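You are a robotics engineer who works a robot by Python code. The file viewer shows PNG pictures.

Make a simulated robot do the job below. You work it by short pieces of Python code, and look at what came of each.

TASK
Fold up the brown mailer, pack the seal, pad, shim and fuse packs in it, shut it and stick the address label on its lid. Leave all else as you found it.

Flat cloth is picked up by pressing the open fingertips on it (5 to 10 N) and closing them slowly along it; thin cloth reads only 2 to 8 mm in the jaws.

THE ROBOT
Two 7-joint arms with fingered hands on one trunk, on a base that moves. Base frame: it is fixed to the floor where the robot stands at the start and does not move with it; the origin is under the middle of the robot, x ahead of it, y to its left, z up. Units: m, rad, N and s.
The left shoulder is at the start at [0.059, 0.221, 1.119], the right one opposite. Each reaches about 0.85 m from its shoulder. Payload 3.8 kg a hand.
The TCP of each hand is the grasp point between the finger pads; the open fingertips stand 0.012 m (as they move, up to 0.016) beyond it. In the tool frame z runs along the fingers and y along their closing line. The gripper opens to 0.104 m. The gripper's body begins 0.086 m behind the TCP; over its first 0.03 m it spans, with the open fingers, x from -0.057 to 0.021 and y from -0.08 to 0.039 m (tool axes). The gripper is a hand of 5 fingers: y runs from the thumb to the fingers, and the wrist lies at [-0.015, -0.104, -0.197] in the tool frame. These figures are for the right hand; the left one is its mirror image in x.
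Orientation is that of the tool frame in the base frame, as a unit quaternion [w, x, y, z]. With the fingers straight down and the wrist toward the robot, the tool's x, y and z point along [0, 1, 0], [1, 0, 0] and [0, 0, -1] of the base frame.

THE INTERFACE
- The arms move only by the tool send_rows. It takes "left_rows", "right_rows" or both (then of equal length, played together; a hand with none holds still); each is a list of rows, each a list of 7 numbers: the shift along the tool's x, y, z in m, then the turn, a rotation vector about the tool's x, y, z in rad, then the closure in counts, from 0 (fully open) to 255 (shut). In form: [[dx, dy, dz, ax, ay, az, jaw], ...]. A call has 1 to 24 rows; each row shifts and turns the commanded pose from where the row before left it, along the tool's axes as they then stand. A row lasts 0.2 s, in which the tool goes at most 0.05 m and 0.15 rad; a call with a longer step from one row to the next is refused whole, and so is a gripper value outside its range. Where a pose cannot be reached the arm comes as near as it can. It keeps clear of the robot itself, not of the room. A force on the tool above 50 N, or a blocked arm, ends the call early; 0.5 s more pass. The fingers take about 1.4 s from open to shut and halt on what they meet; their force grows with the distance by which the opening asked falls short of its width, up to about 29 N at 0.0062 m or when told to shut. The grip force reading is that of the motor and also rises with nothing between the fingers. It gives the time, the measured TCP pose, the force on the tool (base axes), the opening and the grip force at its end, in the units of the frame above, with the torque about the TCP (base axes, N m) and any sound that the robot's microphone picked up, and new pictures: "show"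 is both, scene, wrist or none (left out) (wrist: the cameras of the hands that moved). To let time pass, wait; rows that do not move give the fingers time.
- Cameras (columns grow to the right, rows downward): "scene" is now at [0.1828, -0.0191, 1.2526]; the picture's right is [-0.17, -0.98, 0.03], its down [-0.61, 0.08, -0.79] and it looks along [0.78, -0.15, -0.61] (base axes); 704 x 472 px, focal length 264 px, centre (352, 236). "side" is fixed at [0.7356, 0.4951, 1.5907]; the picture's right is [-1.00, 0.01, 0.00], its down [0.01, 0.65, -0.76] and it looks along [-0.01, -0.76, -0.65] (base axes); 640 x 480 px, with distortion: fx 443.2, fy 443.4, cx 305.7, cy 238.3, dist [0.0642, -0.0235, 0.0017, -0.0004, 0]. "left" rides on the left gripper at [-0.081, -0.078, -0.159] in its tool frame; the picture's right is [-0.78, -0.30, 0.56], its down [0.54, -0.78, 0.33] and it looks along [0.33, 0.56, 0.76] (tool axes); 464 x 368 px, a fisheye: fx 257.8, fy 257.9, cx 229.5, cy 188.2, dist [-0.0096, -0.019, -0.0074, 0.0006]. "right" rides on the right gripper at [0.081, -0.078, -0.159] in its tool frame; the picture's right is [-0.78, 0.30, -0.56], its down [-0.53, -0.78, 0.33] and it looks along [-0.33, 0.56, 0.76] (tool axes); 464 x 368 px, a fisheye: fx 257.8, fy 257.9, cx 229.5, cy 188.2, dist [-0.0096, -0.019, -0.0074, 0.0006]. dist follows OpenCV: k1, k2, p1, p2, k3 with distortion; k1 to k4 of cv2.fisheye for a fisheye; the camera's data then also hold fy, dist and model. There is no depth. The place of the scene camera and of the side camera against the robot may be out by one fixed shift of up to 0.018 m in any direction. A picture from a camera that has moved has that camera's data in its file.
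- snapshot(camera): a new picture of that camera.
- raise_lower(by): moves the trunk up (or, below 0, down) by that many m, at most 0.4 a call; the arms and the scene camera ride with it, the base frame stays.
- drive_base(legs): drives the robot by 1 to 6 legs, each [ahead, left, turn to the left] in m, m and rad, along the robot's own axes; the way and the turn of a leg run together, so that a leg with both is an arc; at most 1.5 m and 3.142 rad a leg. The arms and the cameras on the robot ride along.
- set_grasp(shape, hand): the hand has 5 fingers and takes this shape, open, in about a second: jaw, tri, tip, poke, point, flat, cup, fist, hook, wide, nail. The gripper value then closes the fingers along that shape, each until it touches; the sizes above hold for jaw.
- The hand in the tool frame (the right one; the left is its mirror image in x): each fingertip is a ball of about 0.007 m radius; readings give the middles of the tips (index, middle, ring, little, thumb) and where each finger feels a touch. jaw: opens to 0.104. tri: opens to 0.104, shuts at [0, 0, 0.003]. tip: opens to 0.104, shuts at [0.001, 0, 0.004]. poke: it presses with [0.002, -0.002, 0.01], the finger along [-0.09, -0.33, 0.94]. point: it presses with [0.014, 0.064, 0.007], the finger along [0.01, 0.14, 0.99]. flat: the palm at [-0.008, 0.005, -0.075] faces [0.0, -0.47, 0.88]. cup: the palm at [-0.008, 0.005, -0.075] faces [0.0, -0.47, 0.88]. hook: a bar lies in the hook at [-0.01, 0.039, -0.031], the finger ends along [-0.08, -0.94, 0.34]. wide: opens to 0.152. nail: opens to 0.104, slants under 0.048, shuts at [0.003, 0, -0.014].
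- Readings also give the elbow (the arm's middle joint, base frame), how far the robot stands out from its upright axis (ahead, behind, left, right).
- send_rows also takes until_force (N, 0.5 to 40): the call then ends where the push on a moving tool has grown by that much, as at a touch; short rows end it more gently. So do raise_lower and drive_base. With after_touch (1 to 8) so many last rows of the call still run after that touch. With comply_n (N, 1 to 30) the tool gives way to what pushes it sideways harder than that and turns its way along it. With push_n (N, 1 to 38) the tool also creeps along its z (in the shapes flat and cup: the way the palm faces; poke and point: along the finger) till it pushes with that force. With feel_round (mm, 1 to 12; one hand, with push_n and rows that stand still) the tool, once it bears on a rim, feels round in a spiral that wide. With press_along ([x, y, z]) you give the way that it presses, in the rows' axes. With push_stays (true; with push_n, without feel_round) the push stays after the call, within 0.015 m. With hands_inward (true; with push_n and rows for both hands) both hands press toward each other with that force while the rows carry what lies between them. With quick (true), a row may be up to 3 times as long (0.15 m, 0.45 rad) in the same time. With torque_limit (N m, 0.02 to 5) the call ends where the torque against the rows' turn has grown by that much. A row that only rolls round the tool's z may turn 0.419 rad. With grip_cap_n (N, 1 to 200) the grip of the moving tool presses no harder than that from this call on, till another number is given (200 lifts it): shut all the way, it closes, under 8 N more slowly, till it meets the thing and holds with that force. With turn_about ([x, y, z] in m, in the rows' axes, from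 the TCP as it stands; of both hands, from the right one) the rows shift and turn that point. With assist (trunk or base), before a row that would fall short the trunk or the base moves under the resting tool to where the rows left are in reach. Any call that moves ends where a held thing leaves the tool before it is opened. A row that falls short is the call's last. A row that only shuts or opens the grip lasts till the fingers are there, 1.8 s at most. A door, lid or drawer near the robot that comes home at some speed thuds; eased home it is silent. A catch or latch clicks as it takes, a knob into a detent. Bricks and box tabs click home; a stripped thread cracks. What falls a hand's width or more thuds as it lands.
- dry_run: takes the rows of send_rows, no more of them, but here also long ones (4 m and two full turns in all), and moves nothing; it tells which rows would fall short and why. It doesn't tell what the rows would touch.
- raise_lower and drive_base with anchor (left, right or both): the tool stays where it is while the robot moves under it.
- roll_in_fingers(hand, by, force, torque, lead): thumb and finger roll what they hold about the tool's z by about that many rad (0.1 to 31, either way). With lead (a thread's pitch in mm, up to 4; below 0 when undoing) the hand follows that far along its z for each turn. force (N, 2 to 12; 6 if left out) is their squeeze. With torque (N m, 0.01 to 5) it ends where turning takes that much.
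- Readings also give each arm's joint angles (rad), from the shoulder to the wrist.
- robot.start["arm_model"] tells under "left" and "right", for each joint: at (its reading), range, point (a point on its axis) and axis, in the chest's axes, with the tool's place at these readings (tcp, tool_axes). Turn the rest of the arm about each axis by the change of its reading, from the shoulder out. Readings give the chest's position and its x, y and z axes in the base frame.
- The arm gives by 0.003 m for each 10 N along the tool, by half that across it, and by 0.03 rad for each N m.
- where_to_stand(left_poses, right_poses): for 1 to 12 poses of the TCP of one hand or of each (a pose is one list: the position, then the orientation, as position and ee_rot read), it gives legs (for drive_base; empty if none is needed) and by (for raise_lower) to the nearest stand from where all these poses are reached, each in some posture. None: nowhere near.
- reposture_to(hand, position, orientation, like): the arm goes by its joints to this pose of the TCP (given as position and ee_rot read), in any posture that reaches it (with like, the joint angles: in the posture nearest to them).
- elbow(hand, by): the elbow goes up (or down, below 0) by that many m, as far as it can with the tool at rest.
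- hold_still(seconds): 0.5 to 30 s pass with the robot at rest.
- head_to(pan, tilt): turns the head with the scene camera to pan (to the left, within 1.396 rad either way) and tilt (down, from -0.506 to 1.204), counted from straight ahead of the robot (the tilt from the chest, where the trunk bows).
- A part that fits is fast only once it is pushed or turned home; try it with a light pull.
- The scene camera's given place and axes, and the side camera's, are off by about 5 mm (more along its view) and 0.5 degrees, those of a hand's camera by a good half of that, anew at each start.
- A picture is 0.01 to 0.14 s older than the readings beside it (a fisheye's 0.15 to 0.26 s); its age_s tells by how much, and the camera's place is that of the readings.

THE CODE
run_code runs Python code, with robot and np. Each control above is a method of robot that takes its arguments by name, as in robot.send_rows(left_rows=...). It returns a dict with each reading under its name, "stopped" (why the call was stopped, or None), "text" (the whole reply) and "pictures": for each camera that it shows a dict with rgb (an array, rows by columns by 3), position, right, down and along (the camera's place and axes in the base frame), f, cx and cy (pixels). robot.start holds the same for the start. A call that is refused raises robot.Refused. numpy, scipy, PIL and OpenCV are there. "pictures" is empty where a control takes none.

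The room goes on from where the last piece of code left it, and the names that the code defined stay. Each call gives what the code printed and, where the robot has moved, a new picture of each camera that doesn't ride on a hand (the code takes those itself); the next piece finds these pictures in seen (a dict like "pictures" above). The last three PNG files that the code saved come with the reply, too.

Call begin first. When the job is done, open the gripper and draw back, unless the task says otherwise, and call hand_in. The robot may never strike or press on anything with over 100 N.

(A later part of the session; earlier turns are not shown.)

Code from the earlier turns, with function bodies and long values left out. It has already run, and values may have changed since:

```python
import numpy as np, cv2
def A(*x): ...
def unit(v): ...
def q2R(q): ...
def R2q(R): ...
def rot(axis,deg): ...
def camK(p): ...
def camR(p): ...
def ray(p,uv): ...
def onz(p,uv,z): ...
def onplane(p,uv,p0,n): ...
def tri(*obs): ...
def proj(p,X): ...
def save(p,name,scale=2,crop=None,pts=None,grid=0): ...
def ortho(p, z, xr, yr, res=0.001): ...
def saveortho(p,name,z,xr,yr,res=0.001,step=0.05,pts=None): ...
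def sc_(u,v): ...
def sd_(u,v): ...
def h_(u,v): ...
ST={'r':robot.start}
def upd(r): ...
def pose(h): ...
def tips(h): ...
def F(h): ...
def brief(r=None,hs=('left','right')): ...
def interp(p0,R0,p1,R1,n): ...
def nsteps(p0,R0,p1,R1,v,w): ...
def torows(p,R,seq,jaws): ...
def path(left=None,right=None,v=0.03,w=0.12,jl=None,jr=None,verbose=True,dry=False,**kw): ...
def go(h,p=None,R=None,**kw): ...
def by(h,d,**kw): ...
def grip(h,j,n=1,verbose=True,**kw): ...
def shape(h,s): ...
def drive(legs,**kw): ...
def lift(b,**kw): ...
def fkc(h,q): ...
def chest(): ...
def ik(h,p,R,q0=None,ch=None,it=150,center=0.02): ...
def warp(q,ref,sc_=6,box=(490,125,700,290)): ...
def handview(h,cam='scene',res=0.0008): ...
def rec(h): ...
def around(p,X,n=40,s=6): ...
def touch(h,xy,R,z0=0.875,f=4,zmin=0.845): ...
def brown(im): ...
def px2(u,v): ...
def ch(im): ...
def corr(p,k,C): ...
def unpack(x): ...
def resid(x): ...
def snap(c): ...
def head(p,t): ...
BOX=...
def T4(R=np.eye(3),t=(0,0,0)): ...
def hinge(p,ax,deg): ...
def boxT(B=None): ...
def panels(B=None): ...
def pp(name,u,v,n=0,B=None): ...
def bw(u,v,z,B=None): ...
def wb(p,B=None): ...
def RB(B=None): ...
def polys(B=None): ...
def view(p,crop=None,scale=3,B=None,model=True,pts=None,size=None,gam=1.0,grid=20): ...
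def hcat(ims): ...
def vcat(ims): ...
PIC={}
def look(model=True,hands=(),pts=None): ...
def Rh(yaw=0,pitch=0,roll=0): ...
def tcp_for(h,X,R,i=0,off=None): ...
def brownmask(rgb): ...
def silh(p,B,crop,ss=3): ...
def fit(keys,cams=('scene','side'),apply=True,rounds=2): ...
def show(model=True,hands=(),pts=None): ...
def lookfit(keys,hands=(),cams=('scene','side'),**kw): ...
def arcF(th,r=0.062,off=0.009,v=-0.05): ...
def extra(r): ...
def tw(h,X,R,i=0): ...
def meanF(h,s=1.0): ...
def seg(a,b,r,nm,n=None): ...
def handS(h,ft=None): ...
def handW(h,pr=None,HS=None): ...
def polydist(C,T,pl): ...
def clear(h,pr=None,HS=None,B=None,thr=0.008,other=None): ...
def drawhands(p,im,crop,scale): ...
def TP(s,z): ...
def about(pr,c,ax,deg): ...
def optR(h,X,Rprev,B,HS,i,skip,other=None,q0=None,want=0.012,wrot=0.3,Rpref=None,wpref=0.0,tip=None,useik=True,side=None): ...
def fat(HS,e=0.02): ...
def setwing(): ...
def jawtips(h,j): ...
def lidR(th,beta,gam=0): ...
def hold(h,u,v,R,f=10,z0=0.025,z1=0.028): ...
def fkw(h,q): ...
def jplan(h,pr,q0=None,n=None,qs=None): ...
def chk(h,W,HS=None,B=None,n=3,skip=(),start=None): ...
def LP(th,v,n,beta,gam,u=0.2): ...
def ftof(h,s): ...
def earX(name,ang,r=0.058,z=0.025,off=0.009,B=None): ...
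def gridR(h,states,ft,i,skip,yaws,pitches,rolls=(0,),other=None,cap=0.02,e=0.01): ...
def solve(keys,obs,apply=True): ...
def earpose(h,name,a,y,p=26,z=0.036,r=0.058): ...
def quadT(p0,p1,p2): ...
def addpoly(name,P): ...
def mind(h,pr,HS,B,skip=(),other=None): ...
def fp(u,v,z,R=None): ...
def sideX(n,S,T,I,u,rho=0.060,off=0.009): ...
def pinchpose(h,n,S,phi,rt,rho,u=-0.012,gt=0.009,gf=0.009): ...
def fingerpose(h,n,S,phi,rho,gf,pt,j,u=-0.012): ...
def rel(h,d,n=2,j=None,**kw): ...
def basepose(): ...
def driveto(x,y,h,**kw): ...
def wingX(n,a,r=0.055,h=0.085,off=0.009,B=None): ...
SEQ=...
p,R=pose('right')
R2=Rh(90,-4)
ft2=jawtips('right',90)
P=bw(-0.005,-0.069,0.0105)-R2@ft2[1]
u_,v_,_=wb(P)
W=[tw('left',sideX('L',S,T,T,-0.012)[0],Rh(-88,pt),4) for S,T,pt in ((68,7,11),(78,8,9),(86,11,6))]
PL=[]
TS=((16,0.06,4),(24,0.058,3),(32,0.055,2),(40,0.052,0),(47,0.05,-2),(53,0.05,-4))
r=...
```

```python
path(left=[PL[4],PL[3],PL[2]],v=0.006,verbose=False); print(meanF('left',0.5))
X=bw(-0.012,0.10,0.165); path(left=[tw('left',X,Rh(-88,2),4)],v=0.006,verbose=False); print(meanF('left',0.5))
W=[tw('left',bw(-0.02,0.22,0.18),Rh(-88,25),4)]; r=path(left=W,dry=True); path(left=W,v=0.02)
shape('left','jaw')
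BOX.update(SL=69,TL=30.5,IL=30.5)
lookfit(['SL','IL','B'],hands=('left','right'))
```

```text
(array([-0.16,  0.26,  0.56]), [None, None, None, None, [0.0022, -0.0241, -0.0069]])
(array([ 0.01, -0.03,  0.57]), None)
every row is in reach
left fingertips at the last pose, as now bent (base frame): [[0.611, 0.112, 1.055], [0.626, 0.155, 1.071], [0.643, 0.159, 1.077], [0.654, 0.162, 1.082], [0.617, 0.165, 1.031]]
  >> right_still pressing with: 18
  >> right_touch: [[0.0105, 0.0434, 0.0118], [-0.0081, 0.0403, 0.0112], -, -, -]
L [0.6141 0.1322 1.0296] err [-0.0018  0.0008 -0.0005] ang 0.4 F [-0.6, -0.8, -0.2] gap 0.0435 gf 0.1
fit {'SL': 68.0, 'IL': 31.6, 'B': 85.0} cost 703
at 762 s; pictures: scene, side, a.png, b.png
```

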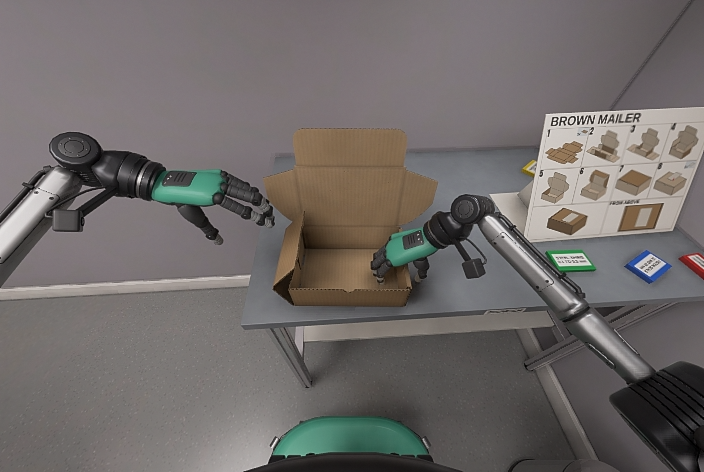

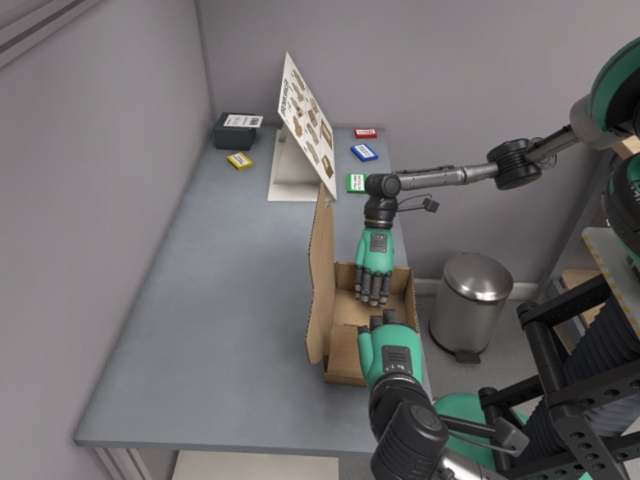

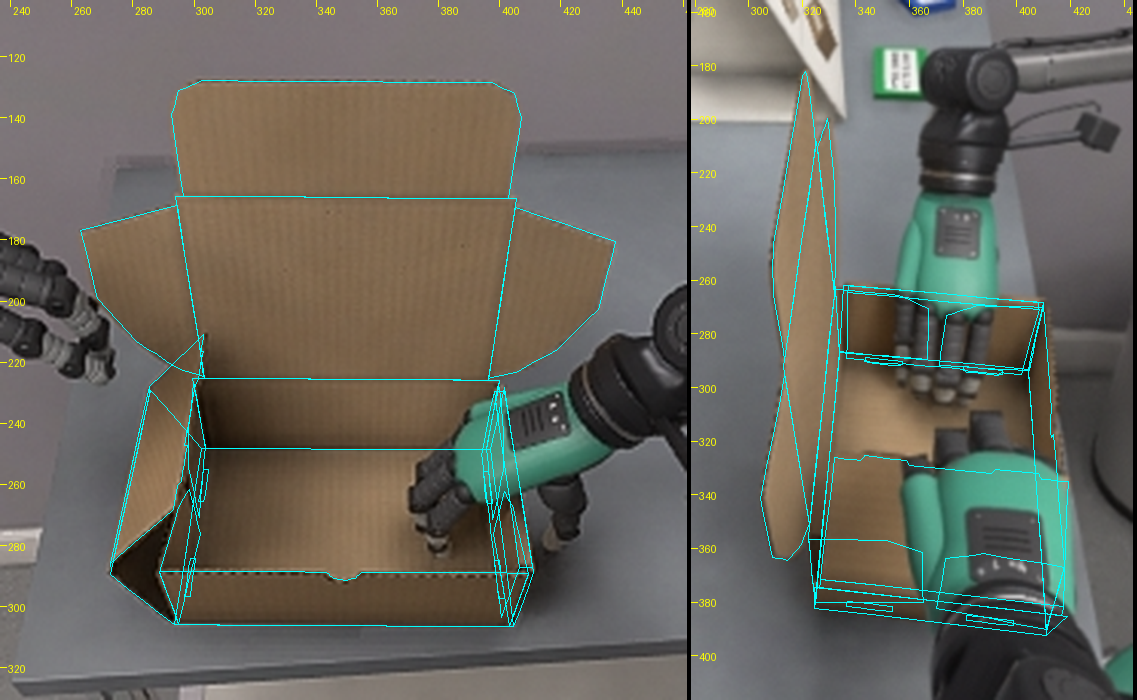

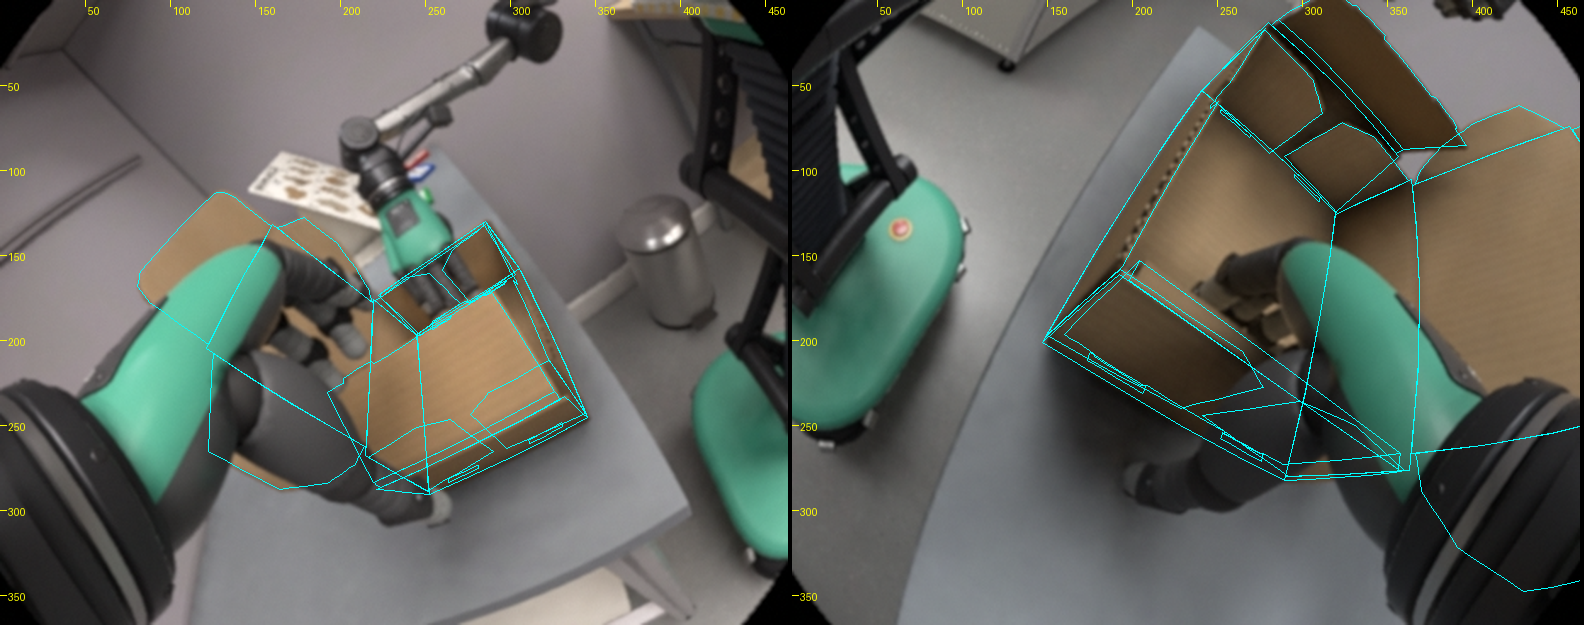

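```python
P0=[]
for a in ((68,62,0.056,0.03,40,0),(68,62,0.056,0.011,40,0),(78,63,0.057,0.010,40,10),(86,67,0.058,0.010,40,50)):
    w,B,HS=fingerpose('left','L',*a); P0.append(w); print(a,clear('left',w[:2],HS,B))
SEQ=[(89,75,0.052,0.058,0.009,0.009),(89,90,0.054,0.055,0.009,0.009),(89,105,0.054,0.052,0.009,0.009),(89,120,0.052,0.05,0.009,0.009),(89,135,0.048,0.048,0.009,0.009),(89,150,0.043,0.047,0.009,0.009),(89,165,0.038,0.046,0.009,0.009),(89,178,0.035,0.045,0.008,0.008)]
PL=[pinchpose('left','L',S,phi,rt,rho,gt=gt,gf=gf)[0] for S,phi,rt,rho,gt,gf in SEQ]
chk('left',P0[:1]); r=path(left=P0+PL,dry=True)
if 'every row' in r['text']:
    grip('left',0,grip_cap_n=20,verbose=False)
    path(left=P0[:1],v=0.015)
    for w,nm in zip(P0[1:]+PL[:6],('a','b','c',75,90,105,120,135,150)):
        r=path(left=[w],v=0.005,w=0.05,verbose=False); f,t=meanF('left',0.5); print(nm,(f@RB()).round(1),[x is not None for x in t] if t else t,ST['r']['left_gripper_force'],ST['r']['left_finger_gap'])
        if np.linalg.norm(f)>7: break
    BOX.update(SL=89,TL=75,IL=75)
    lookfit(['x','y','yaw'],hands=('left','right'))
```

```text
(68, 62, 0.056, 0.03, 40, 0) other:mid3-ring1 186
(68, 62, 0.056, 0.011, 40, 0) IL:idx3 1,mid3 1,ring3 4 | other:mid3-ring1 167
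(78, 63, 0.057, 0.01, 40, 10) IL:idx3 0,mid3 0,ring3 4 | other:mid3-ring1 144
(86, 67, 0.058, 0.01, 40, 50) IL:idx3 0,mid3 1,ring3 4 | other:mid3-ring1 122
closest: [('IL', 19, 0), ('TL', 47, 0), ('SL', 55, 0), ('WL', 57, 0), ('eBL', 58, 0)]
every row is in reach
left fingertips at the last pose, as now bent (base frame): [[0.596, 0.003, 0.88], [0.614, 0.004, 0.88], [0.63, 0.006, 0.882], [0.646, 0.005, 0.898], [0.616, 0.116, 0.891]]
  >> right_still pressing with: 18
  >> right_touch: [[0.01, 0.0441, 0.0112], [-0.008, 0.0412, 0.0111], -, -, -]
L [0.6194 0.1235 0.9573] err [-0.0013  0.0001 -0.0008] ang 0.4 F [-0.3, 0.5, -0.5] gap 0.0968 gf 0.0
a [-0.1  0.2 -0.2] None 0.1 0.0968
b [ 0.2 -0.1  0.2] None 0.0 0.0981
!! stopped in row 6 (left hand): the held thing left the tool; the commanded pose is now the measured one
L [0.6131 0.0568 0.9421] err [ 0.0011  0.0009 -0.0003] ang 0.2 F [-0.4, 0.5, 0.9] gap 0.0807 gf 0.1
c [ 0.5 -0.1  0.5] [False, True, False, False, False] 0.1 0.0853
75 [-0.1  2.4  0. ] [True, False, False, False, True] 4.6 0.0721
90 [-0.7  2.1  0.6] [False, True, False, False, True] 0.9 0.0611
105 [ 0.4  2.3 -0.3] [False, True, False, False, True] 1.5 0.0512
120 [0.7 2.5 1.6] [False, True, False, False, True] 1.0 0.0454
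135 [-0.4  1.3  3.1] [True, True, True, False, True] 2.4 0.0394
150 [-0.7  4.1  3.8] [True, False, True, False, True] 2.4 0.0289
fit {'x': 0.6063, 'y': -0.057, 'yaw': -7.3} cost 1183
at 780 s; pictures: scene, side, a.png, b.png
```

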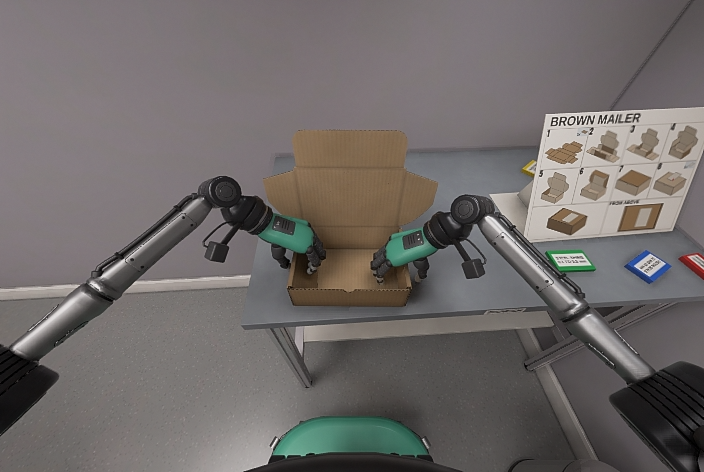

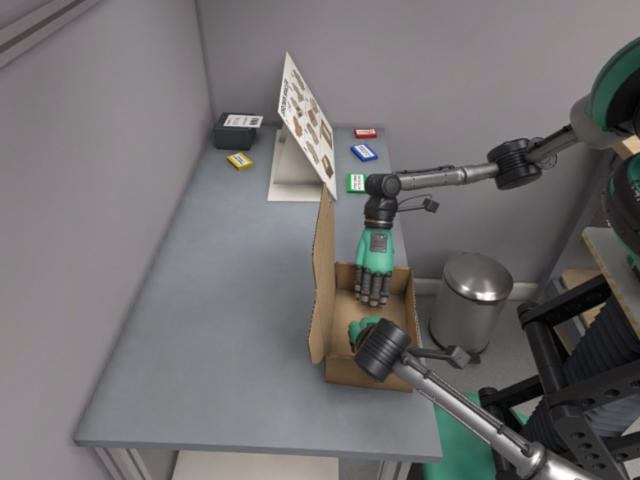

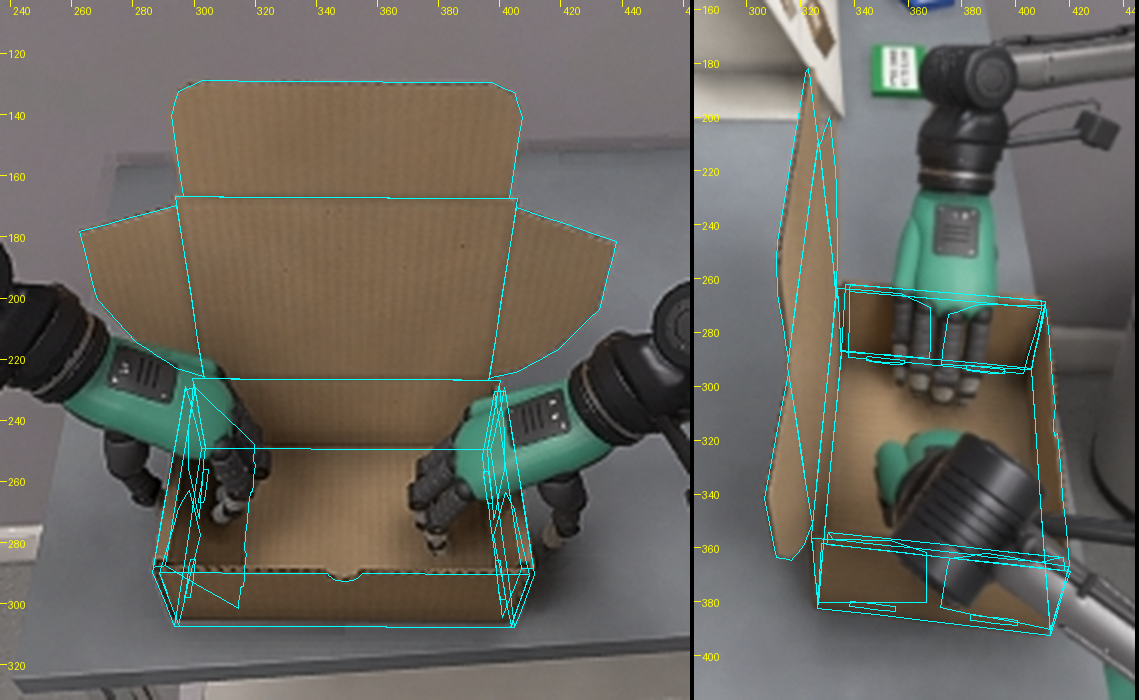

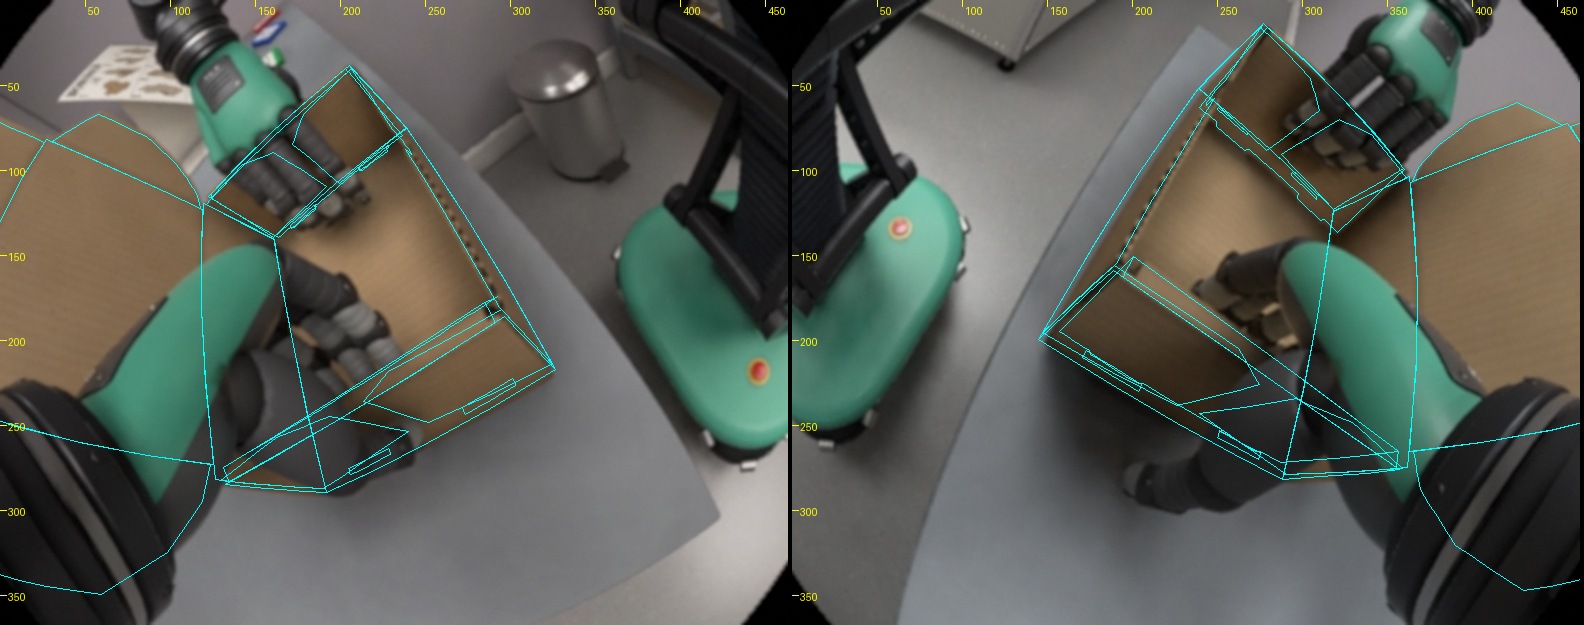

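```python
def mf(h):
    r=ST['r']; return A(r[h+'_mean force'] if h+'_mean force' in r else r[h+'_contact_force'])@RB()
r=rel('left',(0,0.002,0.003))
for j in (187,199,211,223,235):
    f=mf('left')
    dz=float(np.clip((f[2]+1.5)*0.0006,-0.002,0.003)); dv=0.0015+float(np.clip((f[1]-1.0)*0.0005,-0.0015,0.002))
    r=rel('left',(0,dv,dz),j=j)
    if 'heard' in r['text']: print(r['heard'] if 'heard' in r else 'heard')
print(wb(tips('left')))
```

```text
tcp [-0.0062  0.1075  0.0499] F [-0.1 -0.9  0.9] gap 0.0322 gf 0.8 None []
tcp [-0.0079  0.108   0.0516] F [-0.1  1.2  0. ] gap 0.0262 gf 1.7 None []
tcp [-0.0085  0.1097  0.0516] F [-0.3  2.1  0.5] gap 0.0224 gf 1.0 None []
tcp [-0.0093  0.1106  0.0532] F [ 1.1  2.3 -0. ] gap 0.0189 gf 2.4 None []
tcp [-0.0096  0.1146  0.053 ] F [ 0.6  1.  -0. ] gap 0.0161 gf 16.5 None []
tcp [-0.0091  0.1153  0.054 ] F [ 0.1 -1.   0.4] gap 0.0137 gf 19.8 None []
[[-0.0155  0.1004  0.0499]
 [ 0.0021  0.1004  0.0504]
 [ 0.0178  0.1004  0.0538]
 [ 0.0321  0.1045  0.0662]
 [-0.0092  0.1279  0.051 ]]
at 790 s; pictures: scene, side
```

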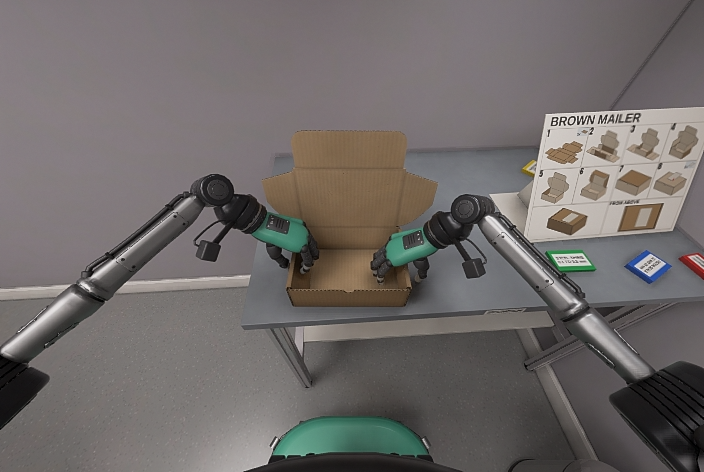

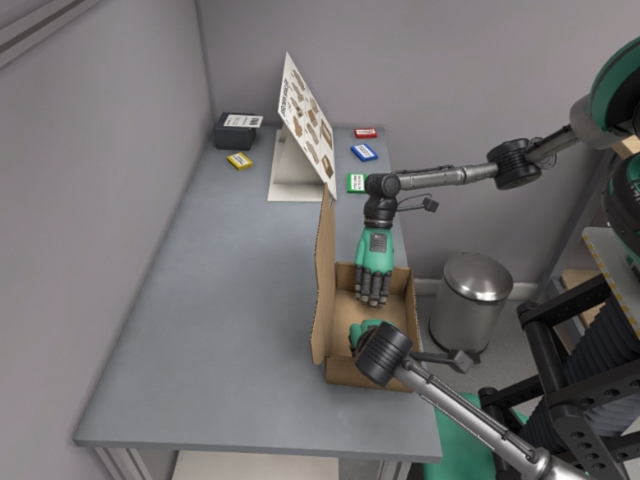

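```python
r=rel('left',(0,-0.0005,0.002))
r=rel('left',(0,0,0),j=255,grip_cap_n=200)
for i in range(4):
    if r['left_finger_gap']<0.0095 or 'heard' in r['text']: break
    r=rel('left',(0,0,0.0015))
    if mf('left')[2]<-3: break
print(wb(tips('left')))
```

```text
tcp [-0.0088  0.1141  0.0561] F [-1.  -0.7  0.4] gap 0.0137 gf 20.0 None []
tcp [-0.009   0.114   0.0562] F [-1.2 -1.3 -0.1] gap 0.0103 gf 29.1 None []
tcp [-0.0096  0.1133  0.0576] F [-1.4 -1.7  0.2] gap 0.011 gf 28.8 None []
tcp [-0.0095  0.1133  0.0577] F [-1.2 -2.  -0.2] gap 0.0106 gf 28.8 None []
tcp [-0.009   0.1143  0.0615] F [-0.4 -1.8  0.2] gap 0.0097 gf 28.4 None []
tcp [-0.0101  0.1153  0.0629] F [ 0.2 -2.1 -0.2] gap 0.0098 gf 28.8 None []
[[-0.0176  0.1021  0.0595]
 [ 0.0012  0.1023  0.0597]
 [ 0.0172  0.1026  0.0624]
 [ 0.0336  0.1055  0.0748]
 [-0.0094  0.1281  0.0605]]
at 798 s; pictures: scene, side
```

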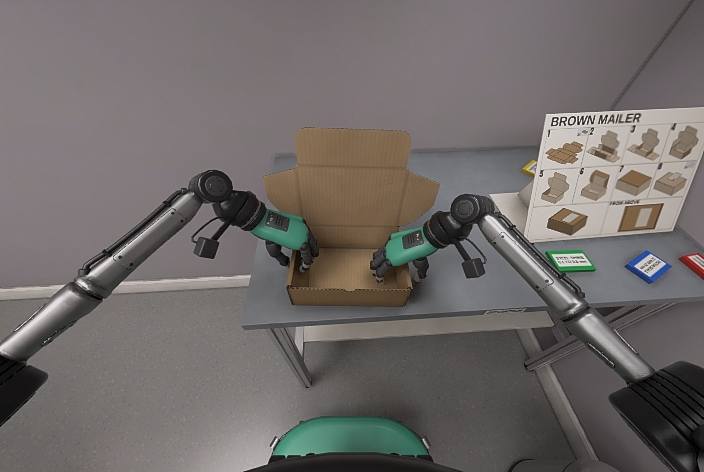

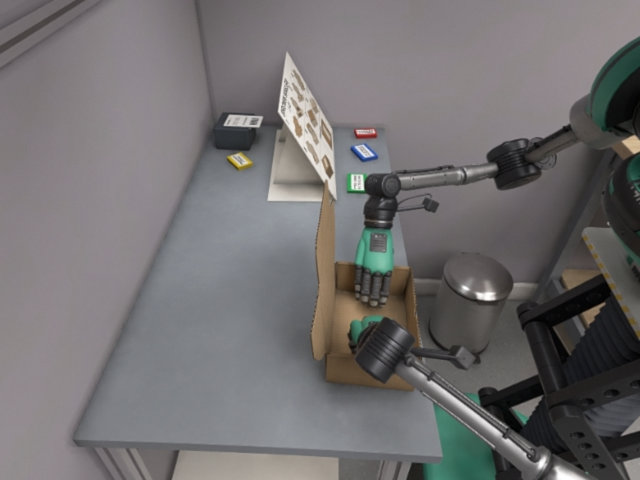

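```python
print(F('right'))
for i in range(8):
    r=rel('left',(0.0003,0.0003,-0.0025))
    if mf('left')[2]>3 or 'heard' in r['text']: break
print(wb(tips('left')))
look(model=False,hands=('left','right'))
```

```text
[-0.7  1.5 18.1]
tcp [-0.0112  0.1146  0.0597] F [-1.2 -2.6  0.1] gap 0.0105 gf 29.3 None []
tcp [-0.01    0.116   0.0571] F [-1.8 -1.3 -0.4] gap 0.0104 gf 28.9 None []
tcp [-0.008   0.1159  0.0562] F [-1.2 -0.5  0.1] gap 0.0103 gf 29.1 None []
tcp [-0.008  0.116  0.056] F [-1.1 -1.6  2.8] gap 0.0104 gf 29.3 None []
tcp [-0.0078  0.1159  0.0558] F [-3.  -2.   6.7] gap 0.0104 gf 28.6 None []
[[-0.0137  0.1032  0.0522]
 [ 0.0041  0.1033  0.0529]
 [ 0.0195  0.1043  0.0565]
 [ 0.0363  0.1062  0.068 ]
 [-0.007   0.1287  0.0533]]
at 804 s; pictures: scene, side, a.png, b.png
```

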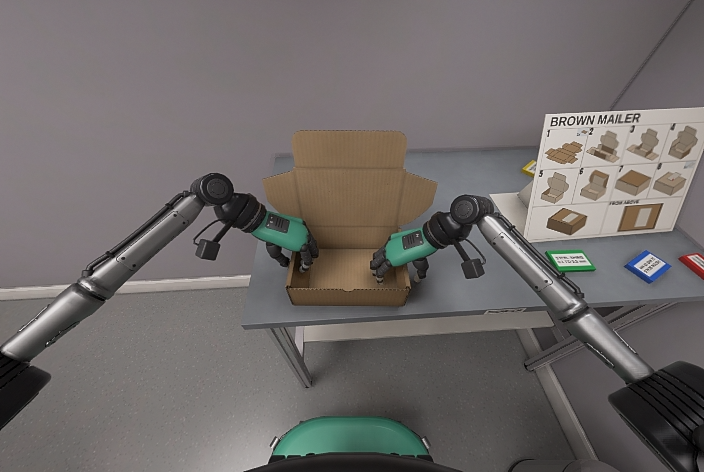

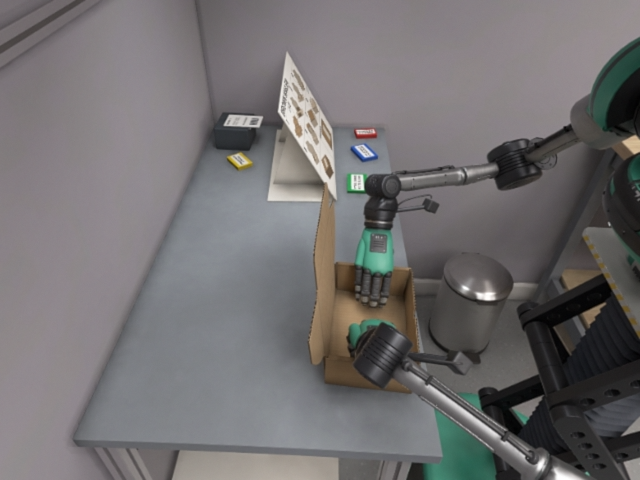

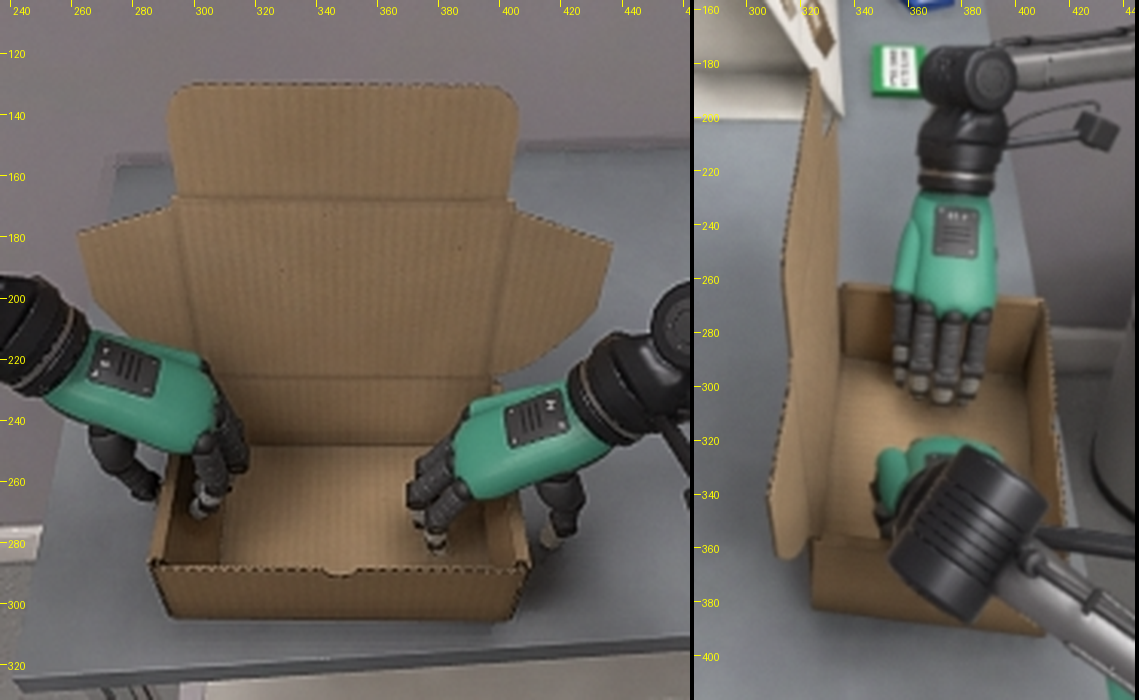

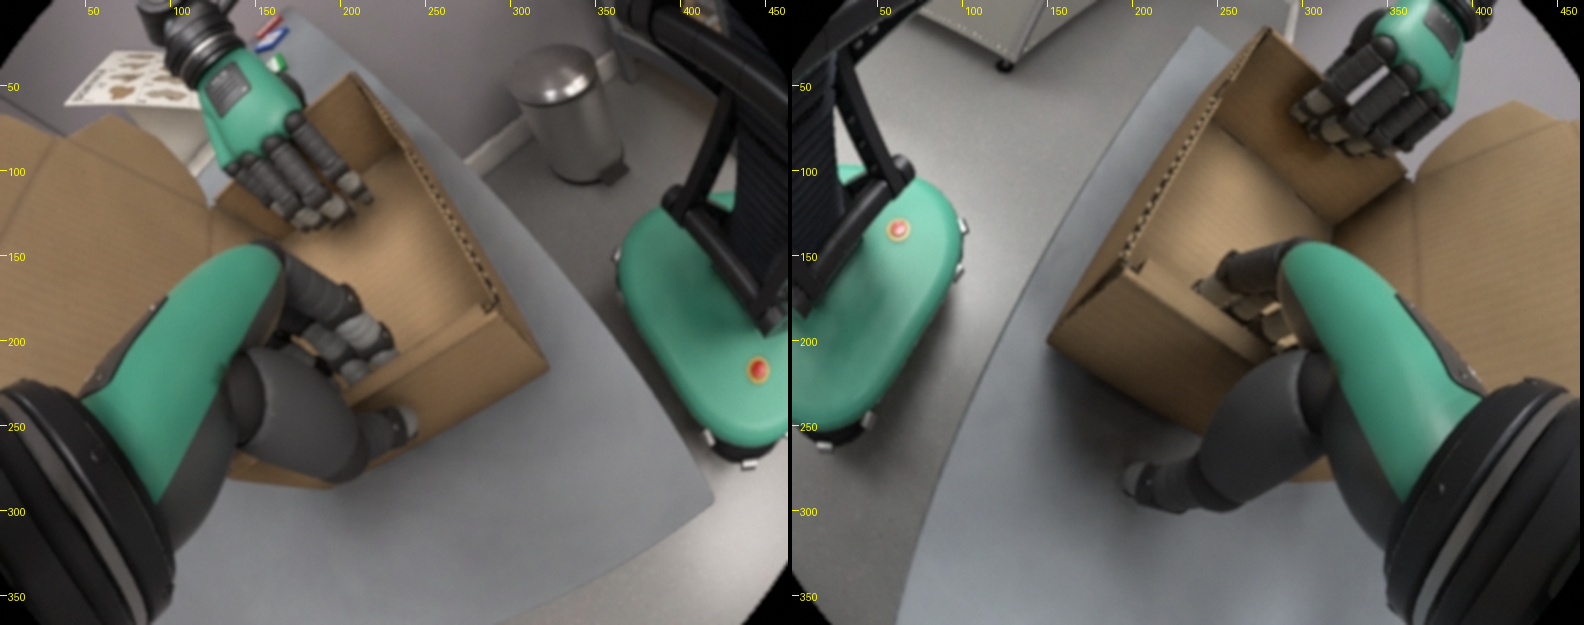

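```python
r=rel('left',(0,0,0.003))
r=rel('left',(0,-0.002,0),j=205); print(r.get('left_touch'))
r=rel('left',(0,-0.003,-0.01),n=4,j=190); print(r.get('left_touch'))
r=rel('left',(0,-0.001,-0.011),n=4); print(r.get('left_touch')); print(wb(tips('left')))
for j in (205,220,235):
    f=mf('left')
    dz=float(np.clip((f[2]+1.0)*0.0006,-0.002,0.002)); dv=0.0015+float(np.clip((f[1]-0.5)*0.0005,-0.0015,0.002))
    r=rel('left',(0,dv,dz),j=j)
print(wb(tips('left')))
```

```text
tcp [-0.0079  0.1161  0.0561] F [-0.6 -2.8  1.1] gap 0.0103 gf 29.3 None []
tcp [-0.0069  0.1148  0.0558] F [ 0.  -0.9  0.8] gap 0.0255 gf 0.0 None []
[[-0.0047, 0.0132, 0.0059], [0.0116, 0.0123, 0.0057], [0.0283, 0.0107, 0.0017], None, None]
tcp [-0.0083  0.1122  0.044 ] F [-0.3 -0.8  0.8] gap 0.0269 gf 0.1 None []
[[-0.0062, 0.0145, 0.0065], None, None, None, None]
tcp [-0.0073  0.1121  0.0335] F [-0.2 -1.   0.8] gap 0.027 gf 0.0 None []
[[-0.0059, 0.0149, 0.0059], None, None, None, None]
[[-0.013   0.0922  0.0296]
 [ 0.0033  0.0916  0.0301]
 [ 0.0212  0.0905  0.0342]
 [ 0.0355  0.0899  0.0466]
 [-0.0065  0.1335  0.0294]]
tcp [-0.0057  0.1133  0.033 ] F [ 0.3  1.9 -0. ] gap 0.0218 gf 5.4 None []
tcp [-0.0087  0.1148  0.0344] F [ 0.   3.1 -0.7] gap 0.0153 gf 5.5 None []
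tcp [-0.0069  0.1184  0.0344] F [0.1 1.6 0.1] gap 0.0113 gf 14.2 None []
[[-0.0134  0.1077  0.0316]
 [ 0.0034  0.1074  0.033 ]
 [ 0.0201  0.1072  0.0342]
 [ 0.0353  0.1069  0.0468]
 [-0.0067  0.1275  0.0332]]
at 817 s; pictures: scene, side
```

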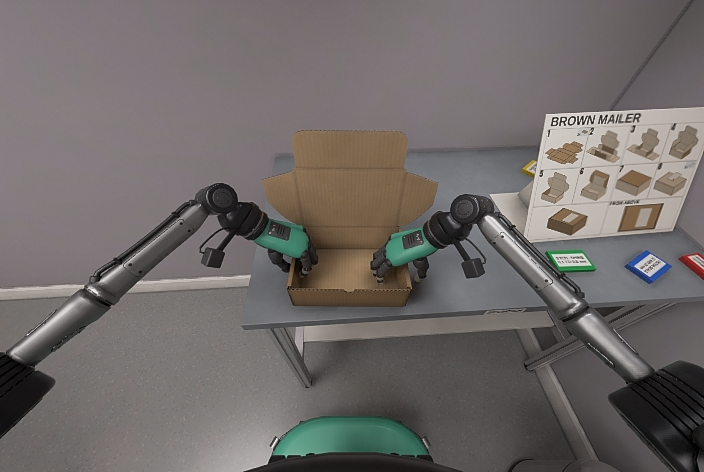

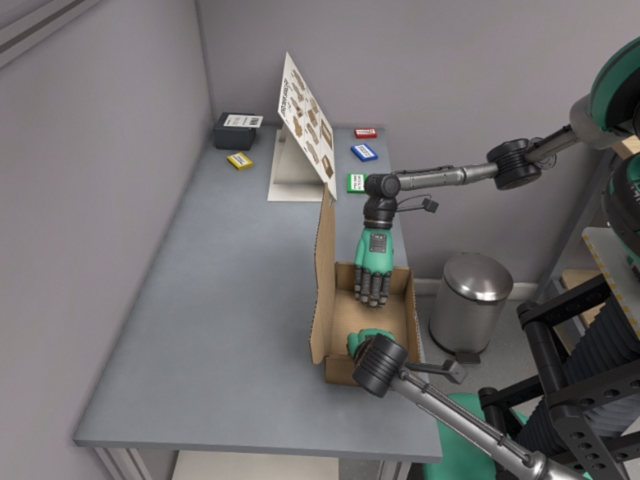

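```python
r=rel('left',(0,0.0005,0),j=255)
for i in range(3):
    r=rel('left',(0,0,-0.0015))
    if mf('left')[2]>3 or 'heard' in r['text']: break
r=rel('left',(0,0,0.001),j=236)
r=rel('left',(0,0,0),j=222); print(r.get('left_touch'))
print(wb(tips('left')))
```

```text
tcp [-0.0077  0.1177  0.0321] F [-1.4 -0.1  0.3] gap 0.0085 gf 28.9 None []
tcp [-0.0077  0.1178  0.032 ] F [ 0.9 -0.3  0.9] gap 0.008 gf 29.1 None []
tcp [-0.0082  0.1164  0.0333] F [-3.3  1.7  3.7] gap 0.009 gf 28.9 None []
tcp [-0.0082  0.1167  0.0329] F [0.8 1.2 1.6] gap 0.0092 gf 7.6 None ['heard: click, click']
tcp [-0.0083  0.1178  0.0325] F [0.4 0.6 0.7] gap 0.0115 gf 0.1 None []
[[-0.0065, 0.0053, 0.0031], None, None, None, [-0.0003, -0.0054, 0.0033]]
[[-0.0152  0.1071  0.0293]
 [ 0.0028  0.1067  0.0296]
 [ 0.0199  0.1059  0.0325]
 [ 0.0344  0.106   0.0449]
 [-0.008   0.1311  0.0287]]
at 825 s; pictures: scene, side
```

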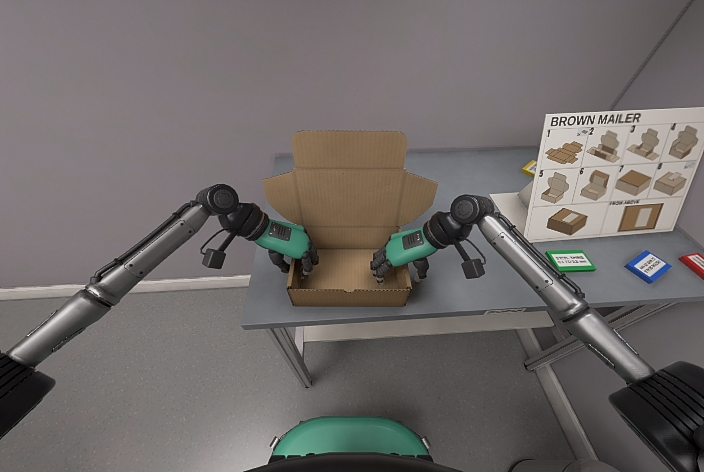

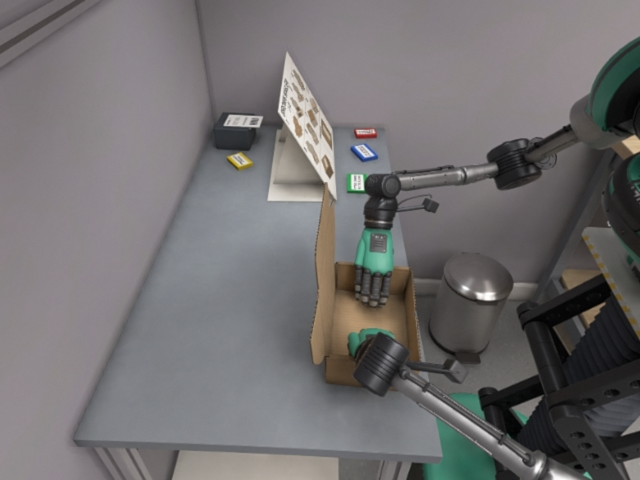

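```python
grip('left',130,n=2,verbose=False)
pl,Rl=pose('left'); pr_,Rr=pose('right')
WL_=[(pl+A(0,0,0.085),Rl),(bw(-0.03,0.30,0.16),Rh(-80,15))]; WR_=[(pr_+A(0,0,0.10),Rr),(bw(-0.04,-0.28,0.16),Rh(80,15))]
r=path(left=WL_,right=WR_,dry=True)
if 'every row' in r['text']:
    path(left=WL_[:1],right=WR_[:1],v=0.015); path(left=WL_[1:],right=WR_[1:],v=0.03)
BOX.update(SL=90,TL=90,IL=90,eFL=90,eFR=90,eBL=90,eBR=90,B=88,x=0.609)
lookfit(['x','y','yaw','B','LID','WL'],hands=('left','right'))
save(hcat([view(PIC['side'],(300,240,440,400),5,model=False),view(PIC['scene'],(275,200,425,320),5.5,model=False)]),'c.png',1)
```

```text
every row is in reach
left fingertips at the last pose, as now bent (base frame): [[0.611, 0.211, 1.015], [0.628, 0.212, 1.015], [0.645, 0.213, 1.02], [0.66, 0.215, 1.032], [0.613, 0.276, 0.999]]
right fingertips at the last pose, as now bent (base frame): [[0.537, -0.288, 1.012], [0.553, -0.292, 1.012], [0.569, -0.298, 1.016], [0.582, -0.303, 1.028], [0.518, -0.366, 0.994]]
L [0.6161 0.0585 0.9699] err [ 0.003  -0.0024  0.0015] ang 0.1 F [-0.2, 0.9, 0.3] gap 0.0505 gf 0.1
R [ 0.579  -0.1654  0.9576] err [-0.0019  0.0001 -0.0086] ang 1.7 F [-0.2, 0.0, -0.2] gap 0.067 gf 0.1
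L [0.6114 0.2469 1.0097] err [-0.0033  0.0025 -0.0013] ang 0.6 F [-0.6, -0.2, -0.3] gap 0.0505 gf 0.1
R [ 0.5299 -0.3292  1.0122] err [-0.0011  0.0004  0.0012] ang 0.0 F [0.4, -0.1, 0.4] gap 0.067 gf 0.1
fit {'x': 0.6078, 'y': -0.0563, 'yaw': -6.9, 'B': 87.3, 'LID': -3.7, 'WL': -8.7} cost 527
at 830 s; pictures: scene, side, a.png, b.png, c.png
```

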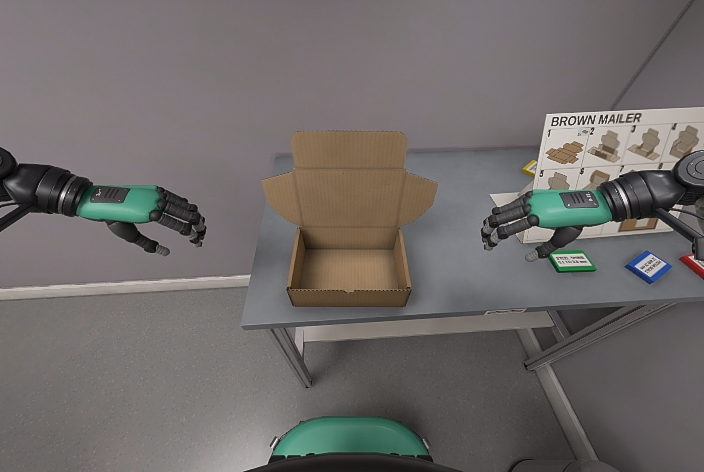

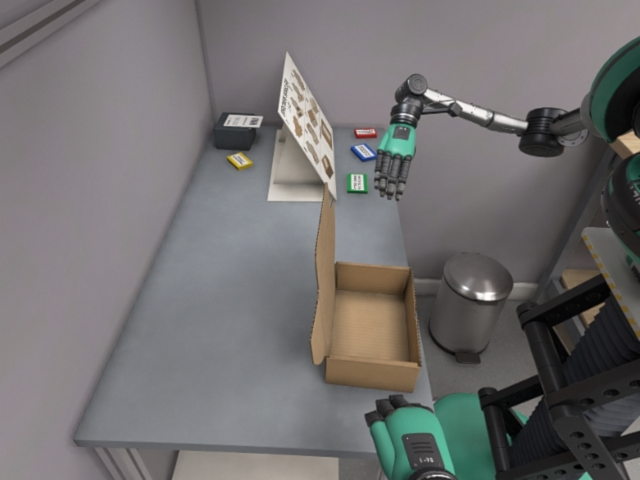

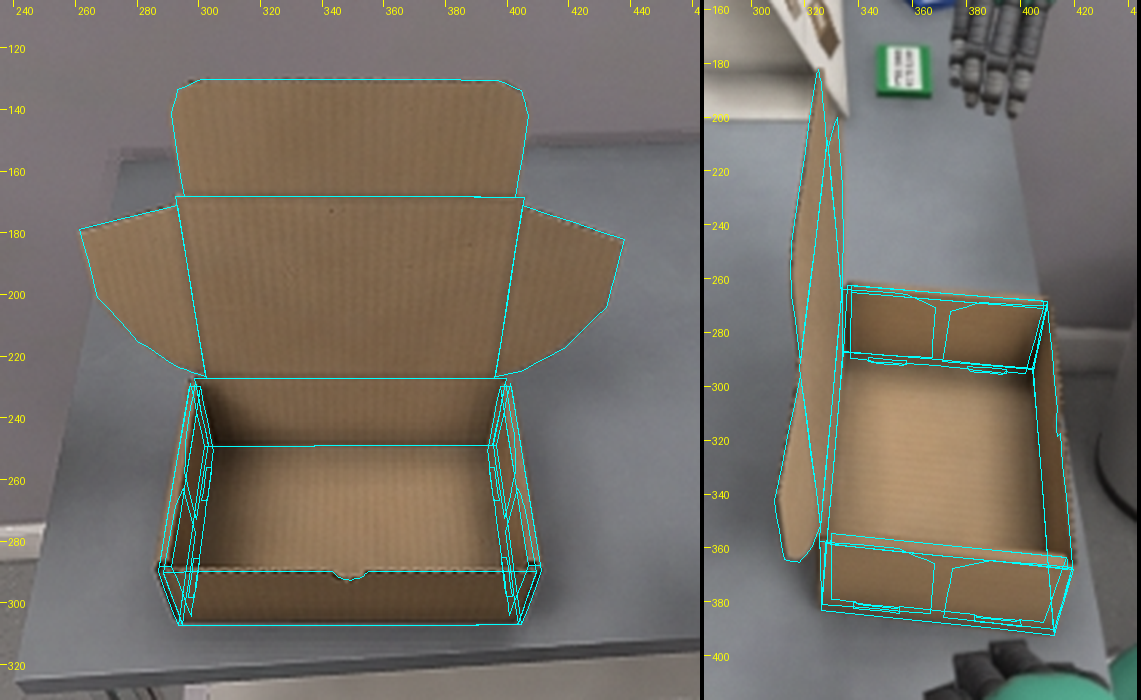

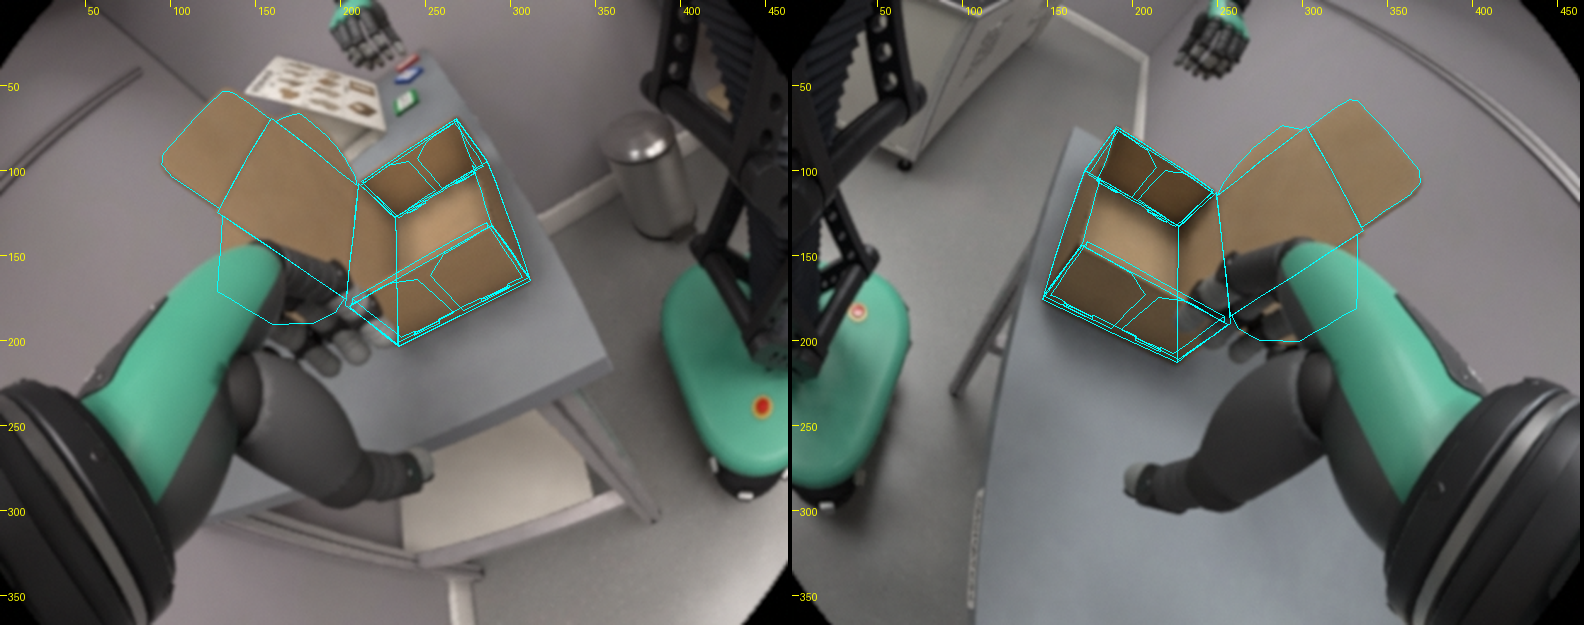

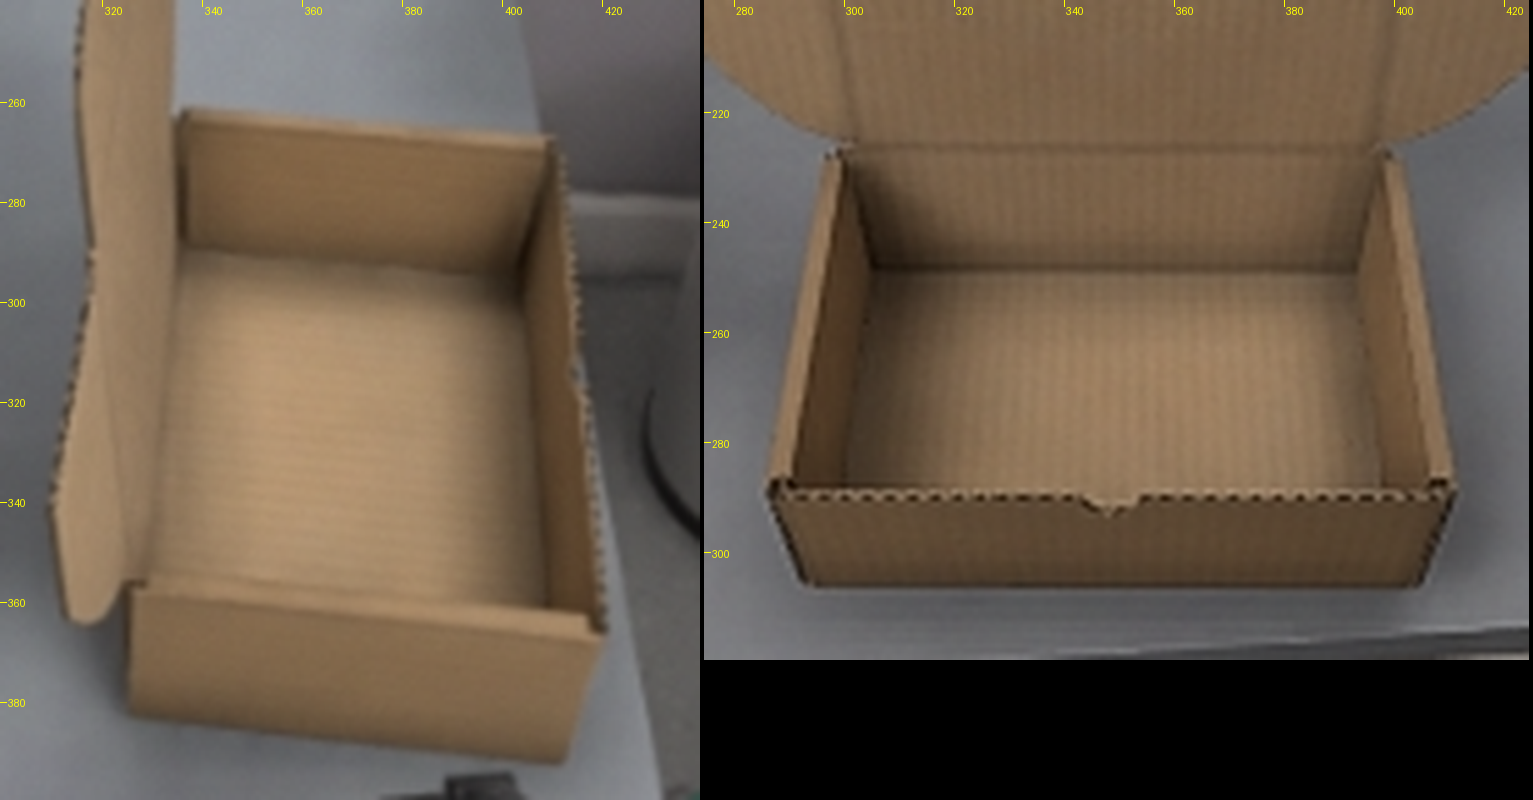

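```python
pA=head(-0.75,0.6); save(pA,'a.png',2.0,grid=50)
pB=head(-1.39,1.15); save(pB,'b.png',2.0,grid=50)
pS=snap('side'); save(pS,'c.png',5,crop=(200,40,400,220),grid=20)
```

```text
at 833 s; pictures: scene, side, a.png, b.png, c.png
```

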